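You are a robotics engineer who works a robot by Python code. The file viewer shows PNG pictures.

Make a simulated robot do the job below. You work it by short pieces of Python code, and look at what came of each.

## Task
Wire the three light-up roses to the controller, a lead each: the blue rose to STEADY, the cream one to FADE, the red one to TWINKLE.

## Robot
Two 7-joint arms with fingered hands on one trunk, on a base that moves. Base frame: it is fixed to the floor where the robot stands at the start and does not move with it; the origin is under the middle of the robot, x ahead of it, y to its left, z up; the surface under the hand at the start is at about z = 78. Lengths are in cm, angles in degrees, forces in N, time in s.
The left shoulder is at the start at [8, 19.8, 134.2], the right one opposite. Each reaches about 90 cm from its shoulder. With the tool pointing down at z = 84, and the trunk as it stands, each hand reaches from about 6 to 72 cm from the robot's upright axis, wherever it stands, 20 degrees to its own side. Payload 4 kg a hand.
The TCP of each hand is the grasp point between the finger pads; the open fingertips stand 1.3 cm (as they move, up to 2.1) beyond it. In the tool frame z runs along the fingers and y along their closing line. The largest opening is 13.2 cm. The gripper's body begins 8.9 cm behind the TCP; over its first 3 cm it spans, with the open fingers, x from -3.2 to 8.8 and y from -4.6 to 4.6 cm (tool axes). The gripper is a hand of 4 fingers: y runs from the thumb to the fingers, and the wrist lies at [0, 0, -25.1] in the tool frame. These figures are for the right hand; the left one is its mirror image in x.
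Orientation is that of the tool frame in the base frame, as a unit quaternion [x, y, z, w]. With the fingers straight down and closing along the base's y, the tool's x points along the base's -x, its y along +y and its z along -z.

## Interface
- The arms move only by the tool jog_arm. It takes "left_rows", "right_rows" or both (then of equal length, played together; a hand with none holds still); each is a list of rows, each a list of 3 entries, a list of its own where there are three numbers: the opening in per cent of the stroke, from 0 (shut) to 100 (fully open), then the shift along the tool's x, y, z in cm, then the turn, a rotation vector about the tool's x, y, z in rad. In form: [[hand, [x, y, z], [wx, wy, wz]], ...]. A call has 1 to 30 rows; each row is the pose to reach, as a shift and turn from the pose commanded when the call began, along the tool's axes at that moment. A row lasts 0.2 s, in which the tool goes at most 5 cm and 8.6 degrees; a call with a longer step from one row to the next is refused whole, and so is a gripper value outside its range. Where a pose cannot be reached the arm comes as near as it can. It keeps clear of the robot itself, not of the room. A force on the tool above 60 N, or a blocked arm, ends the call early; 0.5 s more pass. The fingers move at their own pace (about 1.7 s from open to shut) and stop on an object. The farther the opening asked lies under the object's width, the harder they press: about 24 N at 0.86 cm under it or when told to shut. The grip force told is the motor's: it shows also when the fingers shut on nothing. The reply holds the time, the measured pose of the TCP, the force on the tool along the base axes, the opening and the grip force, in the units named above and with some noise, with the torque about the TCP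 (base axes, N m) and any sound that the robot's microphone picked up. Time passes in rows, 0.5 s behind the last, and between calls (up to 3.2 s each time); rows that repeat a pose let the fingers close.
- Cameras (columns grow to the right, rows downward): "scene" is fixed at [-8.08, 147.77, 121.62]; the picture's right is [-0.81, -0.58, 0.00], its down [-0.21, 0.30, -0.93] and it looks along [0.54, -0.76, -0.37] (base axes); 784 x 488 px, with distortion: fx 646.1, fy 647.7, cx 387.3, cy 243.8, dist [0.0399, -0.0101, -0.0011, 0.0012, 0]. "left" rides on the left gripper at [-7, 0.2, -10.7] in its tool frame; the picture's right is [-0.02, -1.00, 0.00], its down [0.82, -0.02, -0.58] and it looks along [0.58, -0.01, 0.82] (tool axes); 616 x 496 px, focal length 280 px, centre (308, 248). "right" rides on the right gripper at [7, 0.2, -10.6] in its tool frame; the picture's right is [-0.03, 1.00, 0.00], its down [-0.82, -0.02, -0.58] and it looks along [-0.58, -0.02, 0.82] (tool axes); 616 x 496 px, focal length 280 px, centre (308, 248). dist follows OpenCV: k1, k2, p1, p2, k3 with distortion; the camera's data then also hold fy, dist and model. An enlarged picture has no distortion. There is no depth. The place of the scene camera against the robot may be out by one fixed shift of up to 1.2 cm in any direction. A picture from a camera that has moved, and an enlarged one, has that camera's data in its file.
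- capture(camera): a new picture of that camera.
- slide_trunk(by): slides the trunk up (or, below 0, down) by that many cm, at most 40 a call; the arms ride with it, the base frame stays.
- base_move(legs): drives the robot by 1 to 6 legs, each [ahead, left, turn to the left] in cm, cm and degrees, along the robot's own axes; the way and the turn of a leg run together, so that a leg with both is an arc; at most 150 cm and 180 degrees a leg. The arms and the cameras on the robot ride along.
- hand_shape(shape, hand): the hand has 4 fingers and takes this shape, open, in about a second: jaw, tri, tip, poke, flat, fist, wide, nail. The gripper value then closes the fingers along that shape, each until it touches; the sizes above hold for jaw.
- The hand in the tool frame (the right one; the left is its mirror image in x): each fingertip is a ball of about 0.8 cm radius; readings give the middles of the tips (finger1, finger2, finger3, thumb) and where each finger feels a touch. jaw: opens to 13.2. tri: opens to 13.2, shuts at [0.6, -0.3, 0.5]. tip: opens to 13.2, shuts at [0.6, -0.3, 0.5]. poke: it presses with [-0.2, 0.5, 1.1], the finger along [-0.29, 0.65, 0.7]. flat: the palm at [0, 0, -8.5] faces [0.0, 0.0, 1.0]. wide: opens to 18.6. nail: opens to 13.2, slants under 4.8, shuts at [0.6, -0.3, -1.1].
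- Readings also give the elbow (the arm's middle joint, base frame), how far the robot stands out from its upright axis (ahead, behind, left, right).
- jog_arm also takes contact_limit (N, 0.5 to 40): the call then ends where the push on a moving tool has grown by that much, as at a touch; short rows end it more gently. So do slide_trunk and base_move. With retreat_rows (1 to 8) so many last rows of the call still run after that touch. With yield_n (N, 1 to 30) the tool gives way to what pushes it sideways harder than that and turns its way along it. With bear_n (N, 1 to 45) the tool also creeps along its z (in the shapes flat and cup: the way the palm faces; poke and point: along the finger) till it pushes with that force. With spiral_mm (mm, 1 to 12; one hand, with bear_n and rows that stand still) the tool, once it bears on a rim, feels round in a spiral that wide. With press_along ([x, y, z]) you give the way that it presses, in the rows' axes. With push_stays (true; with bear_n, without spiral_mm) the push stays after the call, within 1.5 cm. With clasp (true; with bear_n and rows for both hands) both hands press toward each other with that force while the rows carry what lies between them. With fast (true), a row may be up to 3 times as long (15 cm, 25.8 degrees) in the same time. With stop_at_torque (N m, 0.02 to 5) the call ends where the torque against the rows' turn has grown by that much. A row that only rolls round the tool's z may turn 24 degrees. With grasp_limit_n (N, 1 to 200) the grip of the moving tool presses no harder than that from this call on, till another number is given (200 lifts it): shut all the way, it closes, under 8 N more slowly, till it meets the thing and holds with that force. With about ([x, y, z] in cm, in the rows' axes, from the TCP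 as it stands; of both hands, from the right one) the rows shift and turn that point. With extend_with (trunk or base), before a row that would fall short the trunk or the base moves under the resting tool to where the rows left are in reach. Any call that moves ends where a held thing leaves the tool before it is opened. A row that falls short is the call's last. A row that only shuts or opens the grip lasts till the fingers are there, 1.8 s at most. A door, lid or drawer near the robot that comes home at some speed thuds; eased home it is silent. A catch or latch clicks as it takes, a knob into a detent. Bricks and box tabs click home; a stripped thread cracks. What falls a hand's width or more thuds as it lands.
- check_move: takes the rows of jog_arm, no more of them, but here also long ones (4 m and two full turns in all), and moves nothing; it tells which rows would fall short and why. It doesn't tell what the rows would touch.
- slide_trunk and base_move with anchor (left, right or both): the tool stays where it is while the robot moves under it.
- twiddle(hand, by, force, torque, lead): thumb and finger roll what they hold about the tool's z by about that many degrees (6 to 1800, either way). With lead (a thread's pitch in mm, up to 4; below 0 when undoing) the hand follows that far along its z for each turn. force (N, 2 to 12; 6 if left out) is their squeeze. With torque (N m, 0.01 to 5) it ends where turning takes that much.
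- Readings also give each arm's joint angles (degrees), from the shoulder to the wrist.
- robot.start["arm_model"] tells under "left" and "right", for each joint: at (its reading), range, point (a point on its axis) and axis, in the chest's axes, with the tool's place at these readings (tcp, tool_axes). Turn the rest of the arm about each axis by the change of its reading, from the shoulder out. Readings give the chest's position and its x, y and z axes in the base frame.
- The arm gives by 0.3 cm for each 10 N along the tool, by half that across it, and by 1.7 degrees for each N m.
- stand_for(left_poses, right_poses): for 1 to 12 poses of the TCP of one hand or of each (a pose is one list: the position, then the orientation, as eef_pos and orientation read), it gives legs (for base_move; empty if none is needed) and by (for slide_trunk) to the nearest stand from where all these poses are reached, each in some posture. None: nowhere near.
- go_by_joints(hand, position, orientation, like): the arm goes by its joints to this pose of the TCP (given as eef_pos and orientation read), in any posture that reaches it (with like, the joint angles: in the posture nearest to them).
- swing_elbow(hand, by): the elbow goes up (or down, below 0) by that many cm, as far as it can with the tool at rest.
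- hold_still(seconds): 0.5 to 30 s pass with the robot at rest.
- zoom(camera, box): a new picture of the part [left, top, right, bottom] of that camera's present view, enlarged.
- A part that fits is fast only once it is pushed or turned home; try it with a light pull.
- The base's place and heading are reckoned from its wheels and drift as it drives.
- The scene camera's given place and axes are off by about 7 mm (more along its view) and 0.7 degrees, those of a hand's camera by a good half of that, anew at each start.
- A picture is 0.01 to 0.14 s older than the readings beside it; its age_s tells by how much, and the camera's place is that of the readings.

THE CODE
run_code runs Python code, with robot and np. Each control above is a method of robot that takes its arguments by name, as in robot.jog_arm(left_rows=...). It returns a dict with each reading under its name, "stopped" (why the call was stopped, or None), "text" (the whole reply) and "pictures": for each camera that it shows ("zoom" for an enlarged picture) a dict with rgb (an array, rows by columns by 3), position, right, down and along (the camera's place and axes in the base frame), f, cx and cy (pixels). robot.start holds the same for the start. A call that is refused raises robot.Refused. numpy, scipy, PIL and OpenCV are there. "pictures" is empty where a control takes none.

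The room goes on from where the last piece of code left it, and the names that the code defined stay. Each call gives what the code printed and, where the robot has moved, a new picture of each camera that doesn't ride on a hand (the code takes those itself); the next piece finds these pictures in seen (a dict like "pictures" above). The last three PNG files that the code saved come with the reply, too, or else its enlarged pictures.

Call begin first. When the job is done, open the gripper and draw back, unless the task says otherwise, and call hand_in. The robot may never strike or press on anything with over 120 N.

Request:
begin()

```text
The code runs in /workdir/runs/start0.
t: 0.0
left_eef_pos: [29.84, 43.75, 93.48]
left_orientation: [0.0, 1.0, 0.0, 0.0]
left_wrist_force: [0.4, -1.0, 0.7]
left_ft_torque: [-0.01, -0.02, -0.02]
left_width: 13.18
left_gripper_force: 0.0
left_shape: jaw
left_fingertips: [[-1.79, 7.42, 0.51], [1.8, 7.34, 0.46], [1.75, -7.4, 0.49], [-1.84, -7.43, 0.47]]
left_joint angles: [47.7, -40.9, 81.0, 71.2, 57.5, -144.7, 99.9]
left_elbow: [9.93, 21.66, 110.93]
right_eef_pos: [38.28, 6.77, 96.51]
right_orientation: [0.001, 1.0, -0.001, -0.001]
right_wrist_force: [-0.5, -0.3, 0.6]
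right_ft_torque: [0.02, -0.01, -0.02]
right_width: 13.19
right_gripper_force: 0.0
right_shape: jaw
right_fingertips: [[1.8, 7.45, 0.47], [-1.76, 7.32, 0.48], [-1.91, -7.4, 0.56], [1.83, -7.37, 0.5]]
right_joint angles: [-41.1, -14.0, 66.7, 65.4, 105.8, 163.9, 57.0]
right_elbow: [16.86, -11.92, 110.63]
trunk travel left (down, up): [-75.1, 8.9]
robot x, y, heading: [0.17, -0.08, -0.0]
stands out: [44.2, 27.5, 52.1, 30.7]
chest position: [0.12, 0.18, 134.17]
chest axes: [[1.0, 0.0, -0.0012], [0.0, 1.0, -0.001], [0.0012, 0.001, 1.0]]
at 0 s; pictures: scene
```

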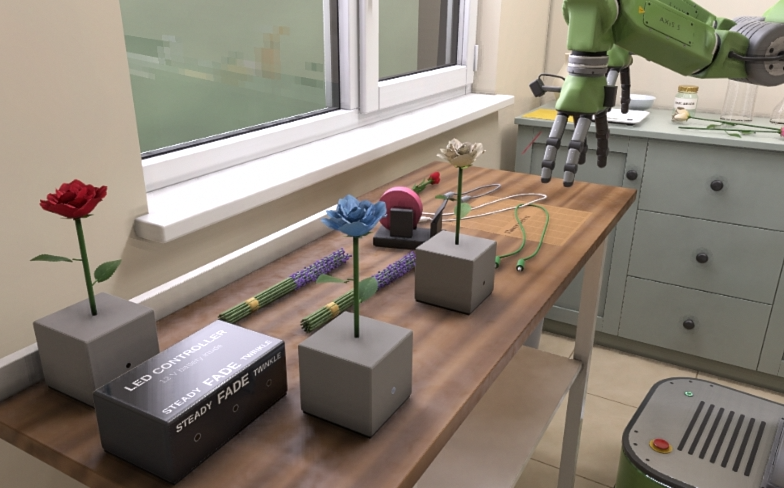

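```python
from PIL import Image
import numpy as np
print(robot.start.keys())
print(robot.start.get('arm_model'))
def save(p,name):
    Image.fromarray(np.asarray(p['rgb']).astype('uint8')).save(name)
L=robot.capture(camera='left'); R=robot.capture(camera='right')
print(L.keys(), L['text'])
print({k:v for k,v in L['pictures']['left'].items() if k!='rgb'})
save(L['pictures']['left'],'l.png'); save(R['pictures']['right'],'r.png')
z=robot.zoom(camera='scene',box=[400,140,620,300]); save(z['pictures']['zoom'],'z.png')
```

```text
dict_keys(['stopped', 'text', 't', 'left_eef_pos', 'left_orientation', 'left_wrist_force', 'left_ft_torque', 'left_width', 'left_gripper_force', 'left_shape', 'left_fingertips', 'left_joint angles', 'left_elbow', 'right_eef_pos', 'right_orientation', 'right_wrist_force', 'right_ft_torque', 'right_width', 'right_gripper_force', 'right_shape', 'right_fingertips', 'right_joint angles', 'right_elbow', 'trunk travel left (down, up)', 'robot x, y, heading', 'stands out', 'chest position', 'chest axes', 'pictures', 'arm_model'])
{'left': {'at': [47.68, -40.87, 80.96, 71.16, 57.53, -144.74, 99.85], 'range': [[-107.0, 107.0], [-66.0, 124.0], [-26.0, 95.0], [2.0, 147.0], [-164.0, 164.0], [-164.0, 164.0], [-172.0, 172.0]], 'point': [[7.83, 19.61, 10.05], [7.85, 19.62, 0.04], [0.46, 11.5, -12.67], [9.61, 21.55, -23.18], [16.62, 29.24, -22.98], [29.63, 43.53, -15.43], [29.64, 43.54, -22.43]], 'axis': [[-0.0012, -0.001, 1.0], [0.7393, -0.6733, 0.0002], [0.7393, -0.6733, 0.0002], [0.7393, -0.6733, 0.0002], [-0.6271, -0.6887, -0.3639], [-0.1491, -0.854, 0.4985], [-0.001, -0.0017, 1.0]], 'slides': [False, False, False, False, False, False, False], 'tcp': [29.65, 43.58, -40.57], 'tool_axes': [[-1.0, 0.0005, -0.001], [0.0005, 1.0, 0.0017], [0.001, 0.0017, -1.0]]}, 'right':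 {'at': [-41.13, -14.03, 66.69, 65.39, 105.82, 163.86, 56.96], 'range': [[-107.0, 107.0], [-66.0, 124.0], [-26.0, 95.0], [2.0, 147.0], [-164.0, 164.0], [-164.0, 164.0], [-172.0, 172.0]], 'point': [[7.83, -19.9, 10.01], [7.85, -19.89, 0.0], [4.8, -22.55, -16.3], [16.51, -12.32, -23.59], [24.27, -5.54, -22.16], [38.05, 6.49, -12.38], [38.06, 6.5, -19.38]], 'axis': [[0.0012, 0.001, -1.0], [0.6578, -0.7532, 0.0], [0.6578, -0.7532, 0.0], [0.6578, -0.7532, 0.0], [0.6641, 0.58, 0.4717], [0.4728, 0.7265, -0.4987], [0.0013, 0.0012, -1.0]], 'slides': [False, False, False, False, False, False, False], 'tcp': [38.09, 6.52, -37.51], 'tool_axes': [[-1.0, 0.0, -0.0013], [0.0, 1.0, 0.0012], [0.0013, 0.0012, -1.0]]}}
dict_keys(['stopped', 'text', 'taken', 'pictures']) taken
{'position': array([ 36.78,  44.1 , 104.06]), 'right': array([ 0.0238, -0.9997,  0.0015]), 'down': array([-0.8157, -0.0185,  0.5781]), 'along': array([-0.5779, -0.0149, -0.816 ]), 'f': 280.5, 'cx': 308.0, 'cy': 248.0, 'age_s': 0.121}
at 0 s; pictures: l.png, r.png, z.png
```

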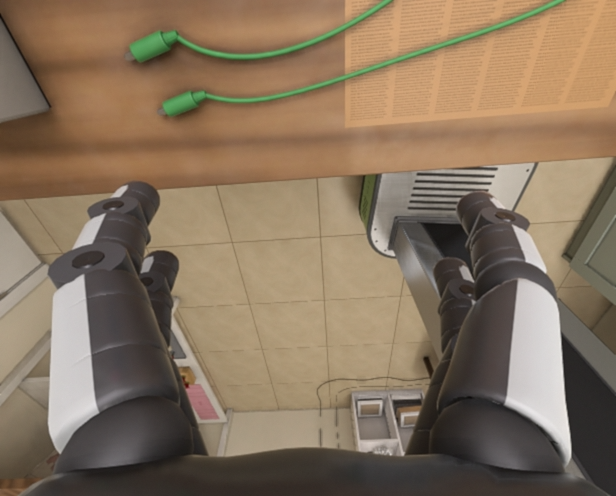

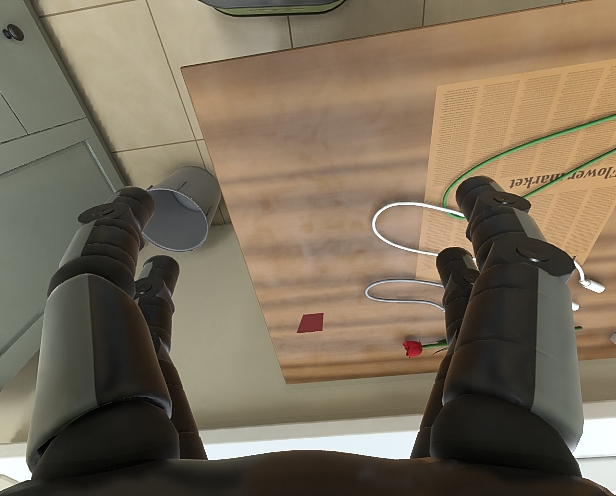

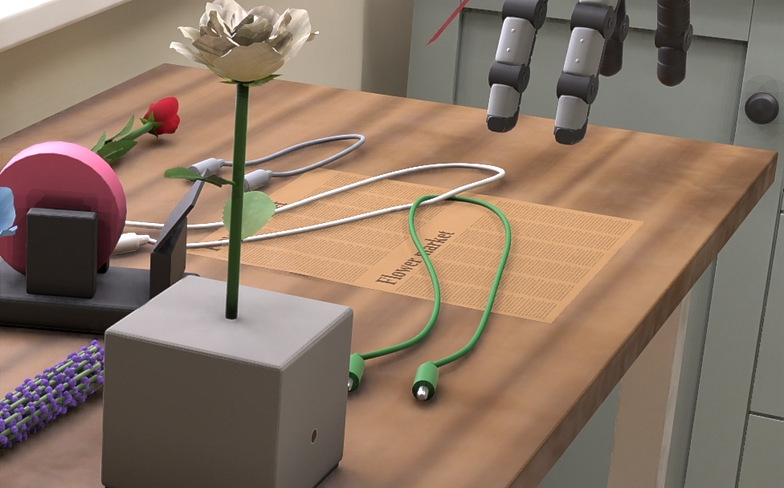

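```python
z=robot.zoom(camera='scene',box=[80,300,320,488]); save(z['pictures']['zoom'],'z1.png')
z=robot.zoom(camera='scene',box=[280,280,500,450]); save(z['pictures']['zoom'],'z2.png')
z=robot.zoom(camera='scene',box=[10,270,210,420]); save(z['pictures']['zoom'],'z3.png')
print({k:v for k,v in z['pictures']['zoom'].items() if k!='rgb'})
print({k:v for k,v in robot.start['pictures']['scene'].items() if k!='rgb'})
```

```text
{'position': array([ -8.08, 147.77, 121.62]), 'right': array([-0.8149, -0.5796,  0.    ]), 'down': array([-0.2118,  0.2977, -0.9309]), 'along': array([ 0.5395, -0.7586, -0.3654]), 'f': 2117.9, 'cx': 1286.8, 'cy': -85.6, 'age_s': 0.122}
{'position': array([ -8.08, 147.77, 121.62]), 'right': array([-0.8149, -0.5796,  0.    ]), 'down': array([-0.2118,  0.2977, -0.9309]), 'along': array([ 0.5395, -0.7586, -0.3654]), 'f': 646.1, 'cx': 387.3, 'cy': 243.8, 'fy': 647.7, 'dist': array([ 0.0399, -0.0101, -0.0011,  0.0012,  0.    ]), 'model': 'radial', 'age_s': 0.122}
at 0 s; pictures: z1.png, z2.png, z3.png
```

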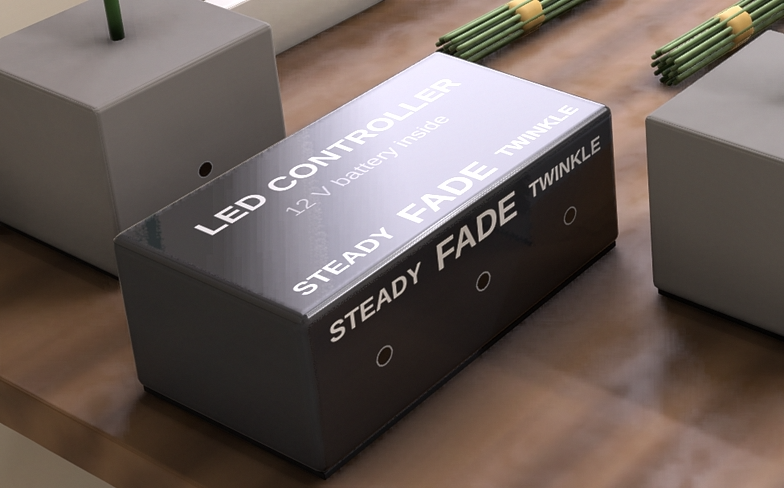

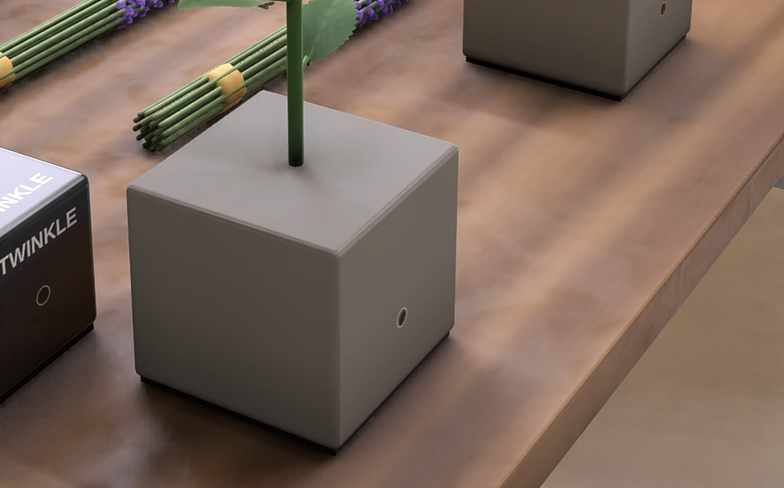

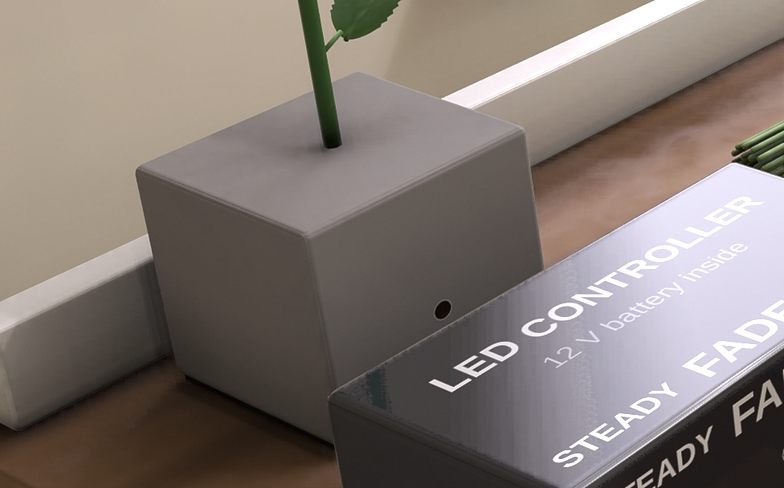

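```python
import cv2
from scipy.spatial.transform import Rotation as Rot
np.set_printoptions(precision=2,suppress=True,linewidth=160)
def ray(p,u,v):
    if 'dist' in p and p.get('dist') is not None:
        K=np.array([[p['f'],0,p['cx']],[0,p.get('fy',p['f']),p['cy']],[0,0,1]])
        x,y=cv2.undistortPoints(np.array([[[u,v]]],float),K,np.array(p['dist'],float))[0,0]
    else:
        x=(u-p['cx'])/p['f']; y=(v-p['cy'])/p['f']
    d=np.array(p['along'])+x*np.array(p['right'])+y*np.array(p['down'])
    return np.array(p['position'],float), d/np.linalg.norm(d)
def onz(p,u,v,z=78):
    o,d=ray(p,u,v); return o+d*(z-o[2])/d[2]
def proj(p,X):
    d=np.array(X,float)-p['position']; x=d@p['right']/(d@p['along']); y=d@p['down']/(d@p['along'])
    if 'dist' in p:
        k=p['dist']; r2=x*x+y*y; s=1+k[0]*r2+k[1]*r2*r2
        x,y=x*s+2*k[2]*x*y+k[3]*(r2+2*x*x), y*s+k[2]*(r2+2*y*y)+2*k[3]*x*y
    return np.array([p['cx']+p['f']*x,p['cy']+p.get('fy',p['f'])*y])
def tri(*obs):
    A=np.zeros((3,3));b=np.zeros(3);rs=[]
    for p,u,v in obs:
        o,d=ray(p,u,v);M=np.eye(3)-np.outer(d,d);A+=M;b+=M@o;rs.append((o,M))
    X=np.linalg.solve(A,b)
    return X,np.array([np.linalg.norm(M@(X-o)) for o,M in rs])
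S0=robot.start['pictures']['scene']
pts={'ctrl FL bottom':(177,484),'ctrl FR bottom':(285,397),'ctrl BL bottom':(101,447),'blue FL':(372,437),'blue FR':(409,399),'blue BL':(302,412),'cream FL':(470,315),'cream FR':(493,293),'cream BL':(416,301),'red BL':(46,385),
'table far right near':(637,189),'table edge':(406,486),'table far back':(446,160),'table left edge':(0,438),'table left edge2':(88,486),'green1':(520,268),'green2':(497,262),'white1':(438,219),'grey1':(452,195),'grey2':(467,199),'tape':(375,246),'tape2':(416,249),'lav1':(303,328),'lav2':(222,320)}
for k,(u,v) in pts.items(): print(k,onz(S0,u,v))
Lp=L['pictures']['left'];Rp=R['pictures']['right']
print(onz(Lp,130,58),onz(Lp,165,112),onz(Lp,49,110),onz(Lp,0,200),onz(Lp,616,157))
print(tri((Lp,165,112),(S0,520.5,270)))
print(tri((Lp,49,110),(S0,493,293)))
print(onz(Rp,181,67),tri((Rp,181,67),(S0,637,189)))
```

```text
ctrl FL bottom [ 36.57 119.35  78.  ]
ctrl FR bottom [ 38.01 103.29  78.  ]
ctrl BL bottom [ 47.3  120.39  78.  ]
blue FL [ 25.59 103.21  78.  ]
blue FR [26.15 95.35 78.  ]
blue BL [ 34.49 104.26  78.  ]
cream FL [30.36 73.15 78.  ]
cream FR [30.97 64.67 78.  ]
cream BL [39.15 73.9  78.  ]
red BL [ 62.76 117.68  78.  ]
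table far right near [29.06 -4.93 78.  ]
table edge [ 18.71 107.07  78.  ]
table far back [79.63 -3.39 78.  ]
table left edge [ 57.17 125.51  78.  ]
table left edge2 [ 43.2  124.28  78.  ]
green1 [31.67 53.34 78.  ]
green2 [35.97 53.25 78.  ]
white1 [55.9  39.91 78.  ]
grey1 [61.91 23.86 78.  ]
grey2 [57.65 24.56 78.  ]
tape [57.52 59.41 78.  ]
tape2 [50.6 56.3 78. ]
lav1 [47.37 89.98 78.  ]
lav2 [58.32 94.88 78.  ]
[35.91 57.73 78.  ] [32.16 56.07 78.  ] [32.08 65.8  78.  ] [23.57 74.98 78.  ] [29.31 15.32 78.  ]
(array([31.51, 55.51, 78.54]), array([0.8, 0.8]))
(array([31.49, 65.24, 78.26]), array([0.72, 0.72]))
[32.3  -4.23 78.  ] (array([30.72, -4.76, 77.82]), array([1.65, 1.65]))
at 0 s; pictures: none, as the robot has not moved
```

```python
print('rose heads', [ (k, (lambda o,d: o+d*((np.array(xy)-o[:2])@d[:2])/(d[:2]@d[:2]))(*ray(S0,u,v))) for k,(u,v),xy in [('cream top',(461,140),(35,69.3)),('cream base',(458,244),(35,69.3)),('blue top',(355,197),(30.3,99.8)),('blue base',(356,337),(30.3,99.8)),('red top',(75,180),(58,113)),('red base',(93,314),(58,113))]])
ST=dict(robot.start)
def upd(r):
    global ST
    for k,v in r.items():
        if k!='pictures': ST[k]=v
    return r
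def pose(h):
    return np.array(ST[h+'_eef_pos'],float), Rot.from_quat(ST[h+'_orientation'])
OPEN={'left':100,'right':100}
def brief(h,r=None):
    p,R=pose(h)
    print(h,'p',p,'z',R.as_matrix()[:,2],'x',R.as_matrix()[:,0],'F',ST[h+'_wrist_force'],'w',ST[h+'_width'],'g',ST[h+'_gripper_force'],'stop',ST['stopped'])
def mkrows(h,P,R=None,op=None,step=3.5,ang=7.0,hold=0,nmin=1):
    p,R0=pose(h)
    if P is None: P=p
    if R is None: R=R0
    d=R0.inv().apply(np.array(P,float)-p); w=(R0.inv()*R).as_rotvec()
    n=max(nmin,int(np.ceil(np.linalg.norm(d)/step)),int(np.ceil(np.degrees(np.linalg.norm(w))/ang)))
    o=OPEN[h] if op is None else op
    rows=[[o,list(map(float,d*i/n)),list(map(float,w*i/n))] for i in range(1,n+1)]
    return rows+[rows[-1]]*hold
def move(h,P=None,R=None,op=None,step=3.5,ang=7.0,hold=0,quiet=False,**kw):
    p0,R0=pose(h)
    if P is None: P=p0
    if R is None: R=R0
    while True:
        rows=mkrows(h,P,R,op,step,ang,hold)
        last=len(rows)<=30
        r=upd(robot.jog_arm(**{h+'_rows':rows[:30]},**kw))
        if op is not None: OPEN[h]=op
        if last or r['stopped']: break
    e=np.linalg.norm(pose(h)[0]-P); ea=np.degrees((pose(h)[1].inv()*R).magnitude())
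    if not quiet or r['stopped'] or e>0.5: brief(h); print('   err %.2f cm %.1f deg'%(e,ea), ST[h+'_joint angles'])
    return r
def check(h,P,R=None):
    rows=mkrows(h,P,R,step=1000,ang=1000,nmin=6)
    return robot.check_move(**{h+'_rows':rows})['text']
RD=Rot.from_quat([0,1,0,0])
def ori(yaw=0,tilt=0,roll=0):
    # yaw about base z; tilt>0: fingers point ahead (wrist back); roll about the yawed x
    return Rot.from_euler('z',yaw,degrees=True)*Rot.from_euler('x',roll,degrees=True)*Rot.from_euler('y',-tilt,degrees=True)*RD
def cap(c,name=None):
    p=robot.capture(camera=c)['pictures'][c]
    if name: save(p,name)
    return p
def zoom(c,box,name=None):
    p=robot.zoom(camera=c,box=[int(b) for b in box])['pictures']['zoom']
    if name: save(p,name)
    return p
print(ori(0,20).as_matrix())
print(check('right',[38,18,108],ori(0,-15)))
```

```text
rose heads [('cream top', array([ 35.13,  69.37, 102.15])), ('cream base', array([34.94, 69.27, 86.69])), ('blue top', array([ 30.09,  99.63, 102.51])), ('blue base', array([30.23, 99.74, 86.75])), ('red top', array([ 57.74, 112.51, 102.61])), ('red base', array([ 58.06, 113.11,  86.83]))]
[[-0.94  0.    0.34]
 [ 0.    1.    0.  ]
 [-0.34  0.   -0.94]]
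every row is in reach
right fingertips at the last pose, as now bent (base frame): [[36.0, 25.2, 108.1], [39.5, 25.2, 107.2], [39.5, 10.4, 107.1], [36.0, 10.4, 108.1]]
at 0 s; pictures: scene
```

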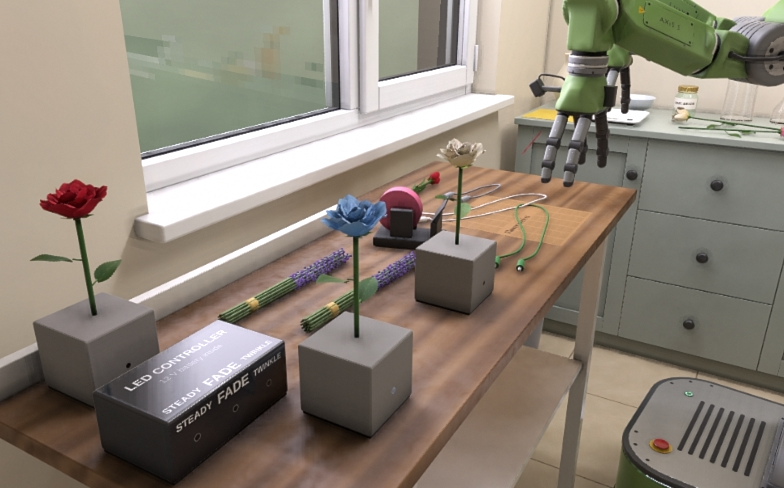

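```python
move('left',[30,50,112])
move('right',[44,20,106],ori(0,-20))
R1=cap('right','r.png'); L1=cap('left','l.png')
```

```text
left p [ 29.84  46.39 100.85] z [ 0.  0. -1.] x [-1.  0. -0.] F [-0.4, -0.3, -0.5] w 13.18 g 0.2 stop None
   err 11.72 cm 0.2 deg [50.8, -39.1, 96.1, 61.0, 72.6, -162.0, 111.7]
right p [ 44.07  20.09 106.19] z [-0.34  0.   -0.94] x [-0.94 -0.01  0.34] F [-0.7, -0.8, -0.1] w 13.19 g 0.0 stop None
   err 0.22 cm 0.4 deg [-41.6, 45.9, 44.9, 11.9, 124.9, 159.3, 66.3]
at 4 s; pictures: scene, r.png, l.png
```

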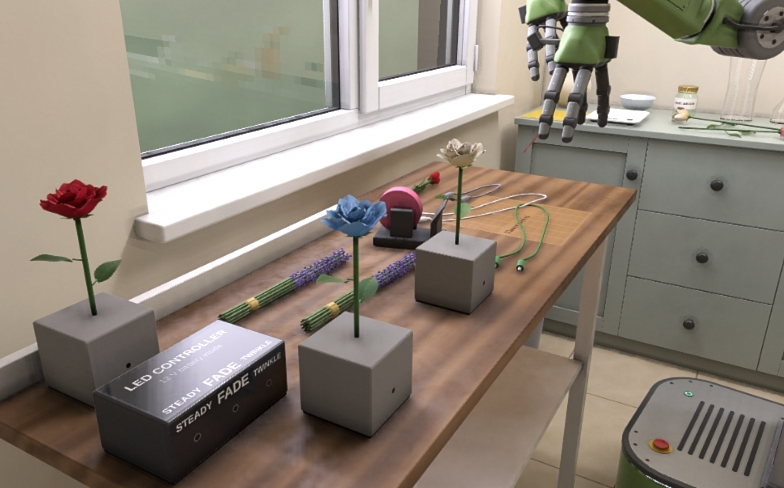

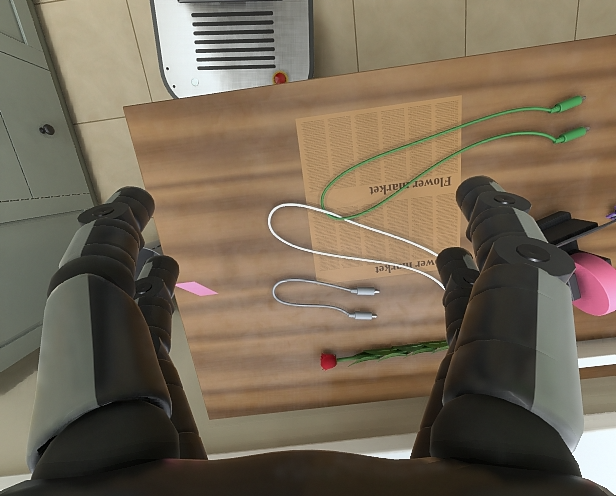

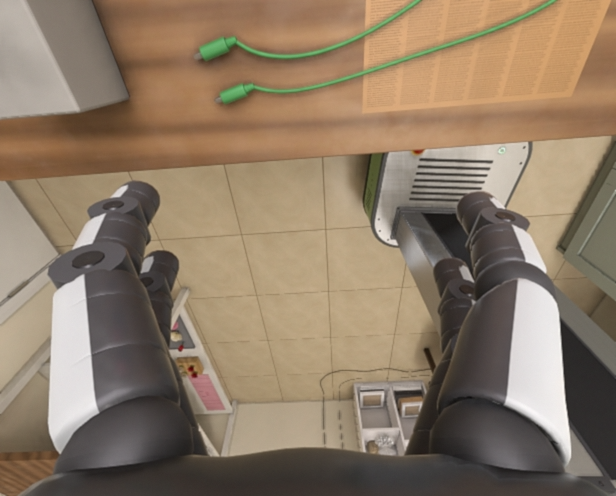

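```python
Z1=zoom('right',[250,80,616,375],'z1.png')
Z2=zoom('right',[330,265,410,330],'z2.png')
Z3=zoom('left',[170,20,290,116],'z3.png')
print(Z1['rgb'].shape)
```

```text
(496, 616, 3)
at 4 s; pictures: z1.png, z2.png, z3.png
```

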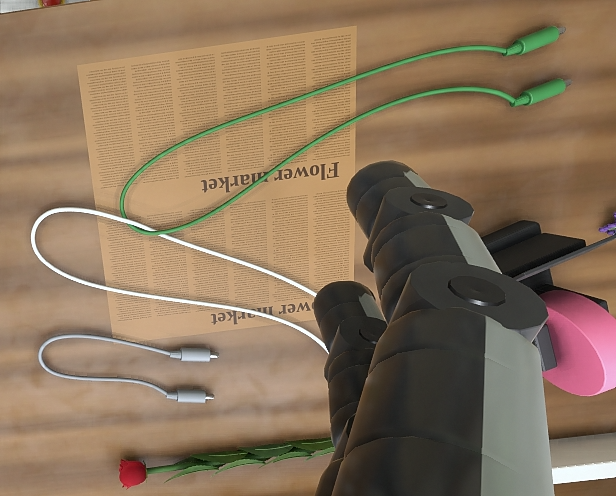

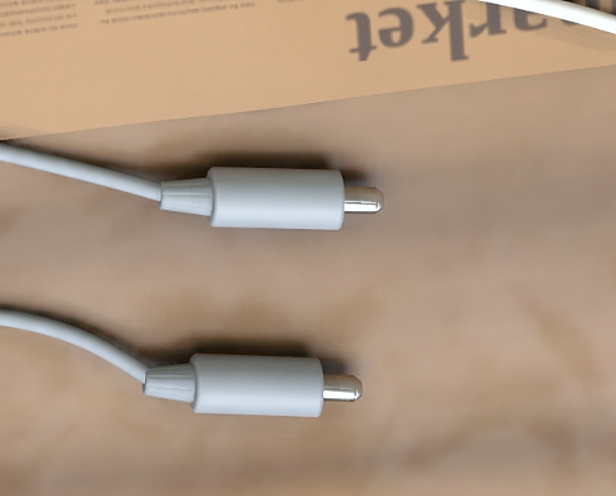

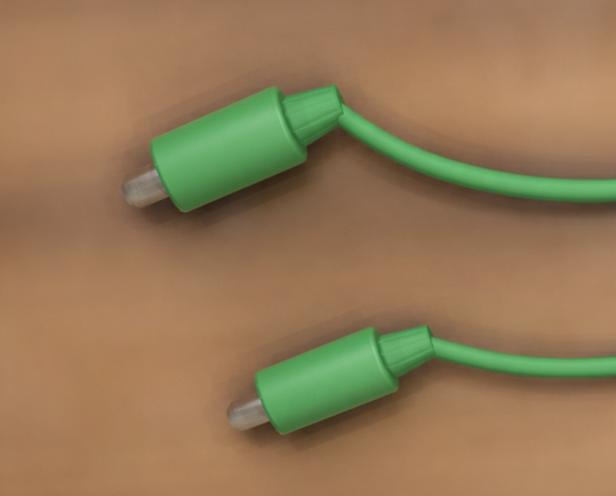

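```python
def plen(p,pts,z=78.3):
    P=np.array([onz(p,u,v,z) for u,v in pts]); return np.linalg.norm(np.diff(P,axis=0),axis=1).sum(),P[0],P[-1]
print('green',plen(Z1,[(505,52),(470,48),(420,56),(355,78),(280,105),(200,133),(150,162),(127,190),(123,215),(140,232),(175,229),(215,212),(270,172),(320,138),(370,112),(430,95),(480,89),(514,101)]))
print('grey',plen(Z1,[(170,355),(130,343),(85,336),(55,339),(41,352),(45,368),(70,378),(110,380),(145,384),(168,396)]))
print('white',plen(Z1,[(315,294),(270,275),(220,256),(160,235),(110,215),(70,209),(42,218),(32,240),(45,265),(90,285),(160,298),(230,309),(290,323),(327,350)]))
for p,pts in [(Z2,[(161,195),(210,198),(343,200),(384,200),(277,168),(277,228),(362,187),(362,212)]),(Z2,[(145,382),(193,384),(323,387),(362,388)]),(Z3,[(340,105),(292,122),(165,178),(124,194),(213,113),(243,184)]),(Z3,[(432,342),(385,357),(268,405),(228,418)])]:
    P=np.array([onz(p,u,v,78.6) for u,v in pts]); print(P, np.linalg.norm(np.diff(P,axis=0),axis=1))
AM=robot.start['arm_model']
def fk(h,q,chest=None):
    m=AM[h]; R=np.eye(3); t=np.zeros(3); pts=[]
    for i in range(7):
        a=np.array(m['axis'][i]);p=np.array(m['point'][i])
        pts.append(R@p+t)
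        Ri=Rot.from_rotvec(a/np.linalg.norm(a)*np.radians(q[i]-m['at'][i])).as_matrix()
        t=t+R@(p-Ri@p); R=R@Ri
    tcp=R@np.array(m['tcp'])+t; Rt=R@np.array(m['tool_axes']).T
    if chest is None: chest=(np.array(ST['chest position']),np.array(ST['chest axes']).T)
    c,C=chest
    return C@tcp+c, C@Rt, np.array(pts)@C.T+c
for h in ['left','right']:
    a,b,c=fk(h,ST[h+'_joint angles']); print(a,pose(h)[0]); print(b-pose(h)[1].as_matrix()); print(c)
print(ST['chest position'],ST['trunk travel left (down, up)'])
```

```text
green (np.float64(69.10295292026103), array([33.99, 51.84, 78.3 ]), array([37.6 , 53.32, 78.3 ]))
grey (np.float64(26.57168372195901), array([59.25, 26.32, 78.3 ]), array([63.47, 26.23, 78.3 ]))
white (np.float64(57.61835440690594), array([53.54, 39.11, 78.3 ]), array([58.95, 40.78, 78.3 ]))
[[59.02 26.26 78.6 ]
 [59.1  27.26 78.6 ]
 [59.18 29.95 78.6 ]
 [59.19 30.78 78.6 ]
 [58.46 28.59 78.6 ]
 [59.78 28.64 78.6 ]
 [58.9  30.32 78.6 ]
 [59.45 30.35 78.6 ]] [1.   2.7  0.83 2.31 1.32 1.9  0.55]
[[63.22 26.03 78.6 ]
 [63.28 27.03 78.6 ]
 [63.39 29.73 78.6 ]
 [63.42 30.54 78.6 ]] [1.   2.7  0.81]
[[37.41 53.5  78.6 ]
 [37.13 54.42 78.6 ]
 [36.22 56.92 78.6 ]
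 [35.95 57.75 78.6 ]
 [37.23 55.85 78.6 ]
 [36.16 55.47 78.6 ]] [0.96 2.67 0.87 2.29 1.13]
[[33.66 52.13 78.6 ]
 [33.37 53.09 78.6 ]
 [32.46 55.56 78.6 ]
 [32.2  56.41 78.6 ]] [1.   2.63 0.89]
[ 29.62  46.25 100.99] [ 29.84  46.4  100.83]
[[ 0.  0.  0.]
 [ 0.  0. -0.]
 [-0. -0. -0.]]
[[  8.05  19.89 144.81]
 [  8.05  19.88 134.8 ]
 [  1.35  11.67 121.76]
 [ 11.38  23.97 115.17]
 [ 17.91  31.96 116.51]
 [ 29.52  46.21 126.13]
 [ 29.55  46.22 119.13]]
[ 43.88  19.87 106.47] [ 44.07  20.09 106.19]
[[-0. -0.  0.]
 [-0. -0.  0.]
 [-0.  0. -0.]]
[[  8.05 -19.62 144.84]
 [  8.05 -19.63 134.83]
 [ 17.06 -11.63 123.13]
 [ 29.57  -0.51 126.95]
 [ 37.28   6.34 125.58]
 [ 52.42  19.77 130.11]
 [ 50.04  19.8  123.52]]
[0.2, 0.26, 134.81] [-75.1, 8.9]
at 4 s; pictures: none, as the robot has not moved
```

```python
r=upd(robot.hand_shape(shape='nail',hand='right')); print(r['text'])
for op in [30,18,9]:
    move('right',op=op,hold=3,quiet=True); print(op,ST['right_width'],ST['right_fingertips'])
R1=cap('right','r.png')
r=upd(robot.hand_shape(shape='nail',hand='left'))
move('left',op=9,hold=3,quiet=True); print(ST['left_width'],ST['left_fingertips'])
zoom('scene',[490,0,680,160],'z1.png')
L1=cap('left','l.png')
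```

```text
t: 4.9
left_eef_pos: [29.83, 46.38, 100.85]
left_orientation: [0.0, 1.0, 0.001, 0.001]
left_wrist_force: [-0.6, 1.3, 1.2]
left_ft_torque: [0.03, -0.01, 0.0]
left_width: 13.18
left_gripper_force: 0.0
left_shape: jaw
left_fingertips: [[-1.79, 7.42, 0.51], [1.8, 7.34, 0.46], [1.75, -7.4, 0.49], [-1.84, -7.43, 0.47]]
left_joint angles: [50.8, -39.0, 94.4, 62.3, 72.0, -161.4, 111.0]
left_elbow: [11.4, 23.83, 114.85]
right_eef_pos: [44.06, 20.06, 106.19]
right_orientation: [-0.003, 0.985, 0.001, -0.174]
right_wrist_force: [-0.1, -0.1, 0.2]
right_ft_torque: [0.01, 0.01, -0.02]
right_width: 13.19
right_gripper_force: 0.1
right_shape: nail
right_fingertips: [[1.8, 7.45, 0.47], [-1.76, 7.32, 0.48], [-1.91, -7.4, 0.56], [1.83, -7.37, 0.5]]
right_joint angles: [-41.6, 46.0, 44.7, 11.9, 124.9, 159.3, 66.4]
right_elbow: [29.39, -0.55, 126.91]
trunk travel left (down, up): [-75.7, 8.3]
robot x, y, heading: [0.17, -0.08, -0.0]
stands out: [58.5, 27.5, 54.7, 29.1]
chest position: [0.18, 0.23, 134.81]
chest axes: [[1.0, 0.0, -0.0018], [0.0, 1.0, -0.0017], [0.0018, 0.0017, 1.0]]
30 3.89 [[1.79, 2.76, -1.05], [-1.73, 2.71, -1.08], [-1.74, -2.74, -1.09], [1.8, -2.72, -1.17]]
18 2.26 [[1.8, 1.88, -1.11], [-1.86, 1.97, -1.14], [-1.79, -1.9, -1.02], [1.74, -1.97, -1.05]]
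9 1.13 [[1.75, 1.42, -1.12], [-1.82, 1.4, -1.15], [-1.76, -1.4, -1.1], [1.78, -1.44, -1.17]]
1.07 [[-1.87, 1.33, -1.13], [1.79, 1.31, -1.03], [1.78, -1.31, -1.07], [-1.8, -1.37, -1.08]]
at 16 s; pictures: scene, r.png, z1.png, l.png
```

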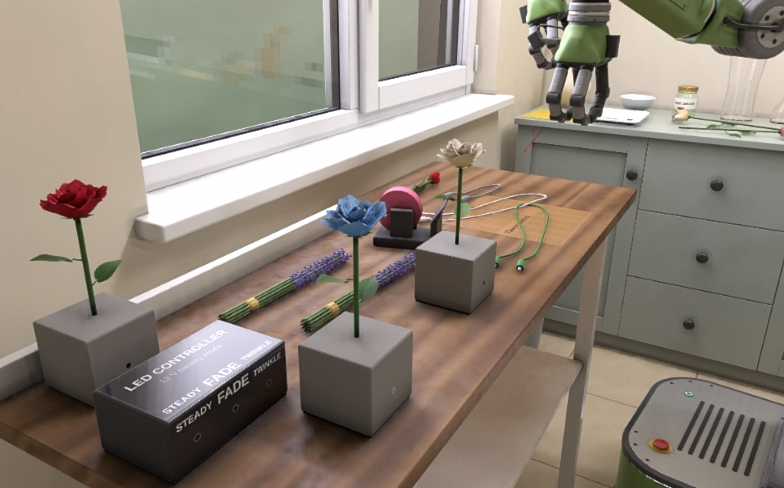

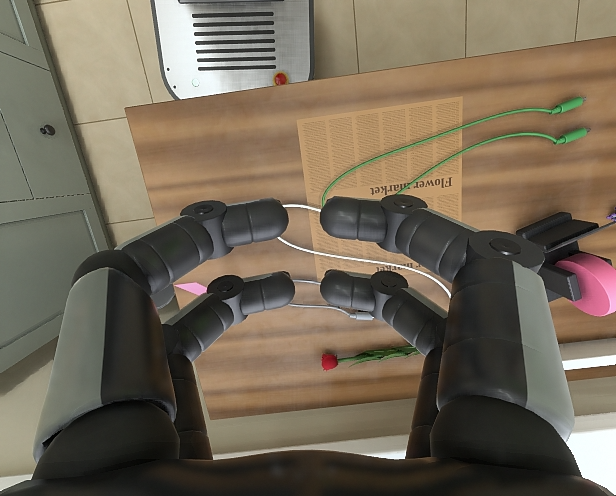

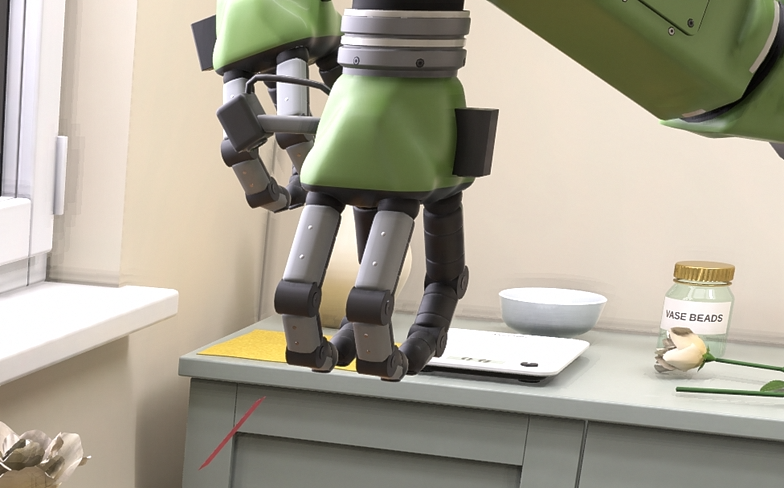

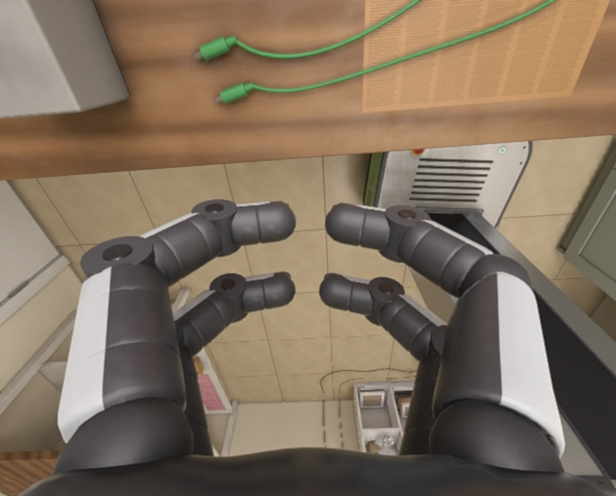

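```python
ims=[];ims2=[]
for sh in ['tip','tri','jaw']:
    r=upd(robot.hand_shape(shape=sh,hand='left')); print(sh,ST['left_fingertips'])
    move('left',op=9,hold=3,quiet=True); print(ST['left_width'],ST['left_fingertips'])
    ims.append(cap('left')['rgb']); ims2.append(zoom('scene',[510,20,650,160])['rgb'])
Image.fromarray(np.hstack(ims)).save('a.png');Image.fromarray(np.hstack(ims2)).save('b.png')
```

```text
tip [[-1.81, 7.3, 0.61], [1.83, 7.22, 0.6], [1.88, -7.19, 0.55], [-1.75, -6.96, 0.62]]
1.1 [[-1.8, 1.3, 0.58], [1.81, 1.33, 0.46], [1.82, -1.31, 0.48], [-1.8, -1.3, 0.58]]
tri [[-1.77, 7.3, 0.69], [1.73, 7.3, 0.57], [1.73, -7.36, 0.57], [-1.82, -7.3, 0.5]]
1.14 [[-1.8, 1.4, 0.51], [1.76, 1.29, 0.59], [1.74, -1.44, 0.48], [-1.8, -1.43, 0.43]]
jaw [[-1.77, 7.23, 0.58], [1.79, 7.16, 0.52], [1.81, -7.15, 0.67], [-1.84, -7.22, 0.62]]
1.21 [[-1.81, 1.41, 0.48], [1.69, 1.41, 0.53], [1.83, -1.37, 0.5], [-1.82, -1.42, 0.5]]
at 28 s; pictures: scene, a.png
```

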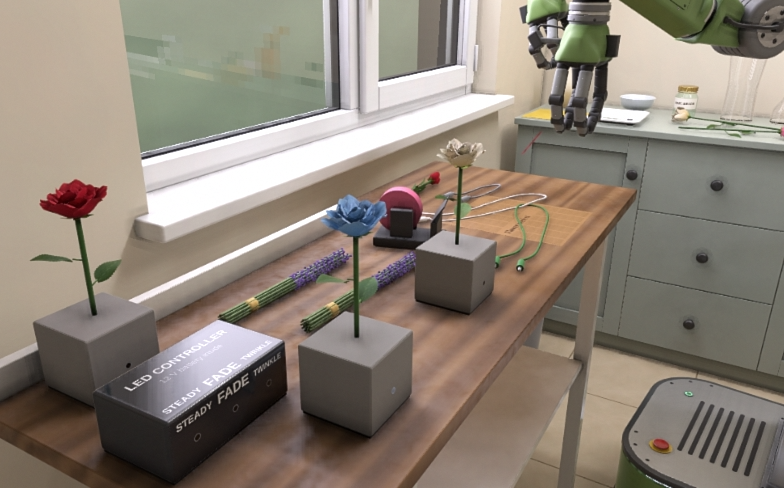

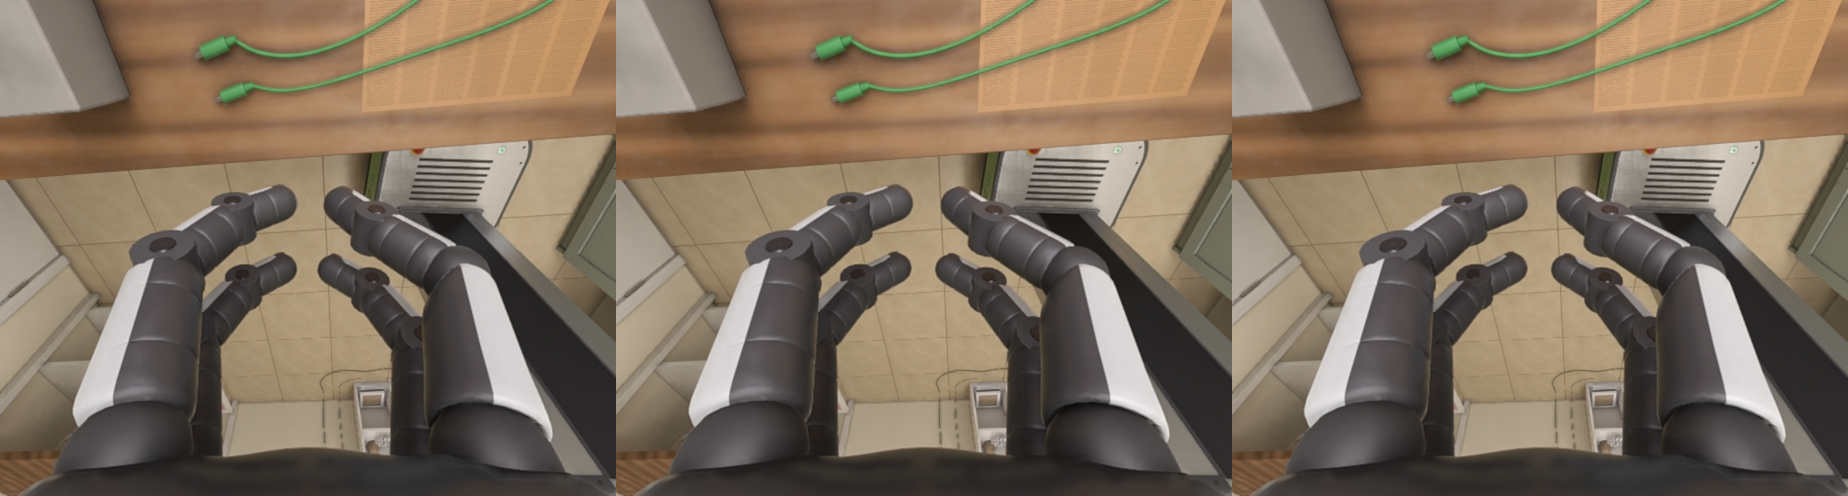

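```python
Lj=dict(cap('left'))
def ontoolx(p,h,u,v,x):
    P,R=pose(h); o,d=ray(p,u,v); o=R.inv().apply(o-P); d=R.inv().apply(d); return o+d*(x-o[0])/d[0]
print('tip',ontoolx(Lj,'left',280,203,-1.8),'dist',ontoolx(Lj,'left',232,201,-2.7),'mid',ontoolx(Lj,'left',160,245,-2.9))
print(check('left',[8,50,98]))
move('left',[8,50,98])
upd(robot.hand_shape(shape='jaw',hand='right')); OPEN['right']=100
cands=[([42,26,98],ori(0,-20)),([40,26,92],ori(0,0)),([42,24,96],ori(45,-15)),([44,24,96],ori(90,-15)),([44,30,96],ori(-45,-15)),([44,32,96],ori(-80,-10)),([44,26,92],ori(0,-25,15)),([40,22,94],ori(20,10,-10))]
for P,R in cands: print(check('right',P,R).split('\n')[0])
```

```text
tip [-1.8   1.22 -0.43] dist [-2.7   2.63 -2.19] mid [-2.9   3.7  -5.07]
every row is in reach
left fingertips at the last pose, as now bent (base frame): [[9.8, 51.3, 97.5], [6.2, 51.3, 97.5], [6.2, 48.5, 97.5], [9.8, 48.5, 97.5]]
left p [ 7.95 49.7  97.93] z [ 0.  0. -1.] x [-1.  0. -0.] F [-0.6, -0.2, 1.2] w 1.21 g 0.0 stop None
   err 0.31 cm 0.0 deg [90.7, -46.4, 84.5, 79.0, 70.4, -159.4, 69.6]
every row is in reach
every row is in reach
every row is in reach
every row is in reach
every row is in reach
right hand would fall short: row 6 (row 6: joint 7 at its end (1 is at the shoulder); short by 1.6 cm and 8.0 degrees; another posture of the arm reaches the last pose; with extend_with the robot looks for a place from which the rows are in reach)
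right hand would fall short: row 6 (row 6: joint 5 at its end (1 is at the shoulder); short by 1.6 cm and 2.0 degrees; another posture of the arm reaches the last pose; with extend_with the robot looks for a place from which the rows are in reach)
every row is in reach
at 32 s; pictures: scene
```

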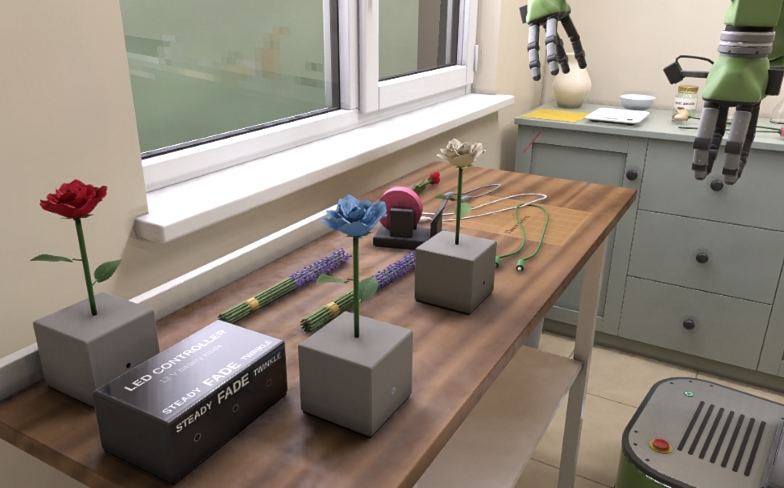

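```python
CAL=[]
cands=[([42,26,98],ori(0,-20)),([40,26,90],ori(0,0)),([42,24,94],ori(45,-15)),([44,24,94],ori(90,-15)),([42,22,88],ori(85,0)),([40,22,92],ori(20,10,-10)),([44,30,94],ori(-45,-15)),([44,28,88],ori(-50,0)),([44,26,90],ori(0,-15,12))]
for P,R in cands:
    move('right',P,R,hold=3,quiet=True)
    r=upd(robot.hold_still(seconds=0.5))
    p=cap('right'); z=zoom('right',[154,60,462,308])
    CAL.append(dict(p=p,z=z,pose=pose('right')))
    P,R=pose('right')
    print(R.inv().apply(p['position']-P),R.inv().apply(p['along']),R.inv().apply(p['right']), z['f'],z['cx'],z['cy'])
ims=[c['z']['rgb'] for c in CAL]
Image.fromarray(np.vstack([np.hstack(ims[i:i+3]) for i in (0,3,6)])).save('a.png')
```

```text
[  6.79   0.21 -10.6 ] [-0.58 -0.02  0.82] [-0.03  1.    0.  ] 561.0 308.0 376.0
right p [40.3  25.72 90.29] z [-0.   -0.01 -1.  ] x [-1.  0.  0.] F [0.6, -0.7, -0.2] w 13.06 g 0.1 stop None
   err 0.50 cm 0.4 deg [-54.8, 34.5, 18.0, 47.7, 136.0, 125.1, 101.1]
[  7.04   0.34 -10.52] [-0.58 -0.02  0.82] [-0.03  1.    0.  ] 561.0 308.0 376.0
[  6.81   0.13 -10.61] [-0.58 -0.01  0.82] [-0.03  1.   -0.  ] 561.0 308.0 376.0
[  7.     0.15 -10.69] [-0.58 -0.01  0.82] [-0.03  1.   -0.  ] 561.0 308.0 376.0
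[  7.13  -0.06 -10.51] [-0.58 -0.01  0.82] [-0.02  1.   -0.  ] 561.0 308.0 376.0
[  6.9   -0.01 -10.7 ] [-0.58 -0.01  0.82] [-0.03  1.   -0.  ] 561.0 308.0 376.0
[  6.8    0.36 -10.83] [-0.58 -0.02  0.82] [-0.03  1.    0.  ] 561.0 308.0 376.0
[  6.8    0.13 -10.7 ] [-0.58 -0.01  0.82] [-0.03  1.   -0.  ] 561.0 308.0 376.0
[  6.93   0.09 -10.72] [-0.58 -0.02  0.82] [-0.03  1.    0.  ] 561.0 308.0 376.0
at 54 s; pictures: scene, a.png
```

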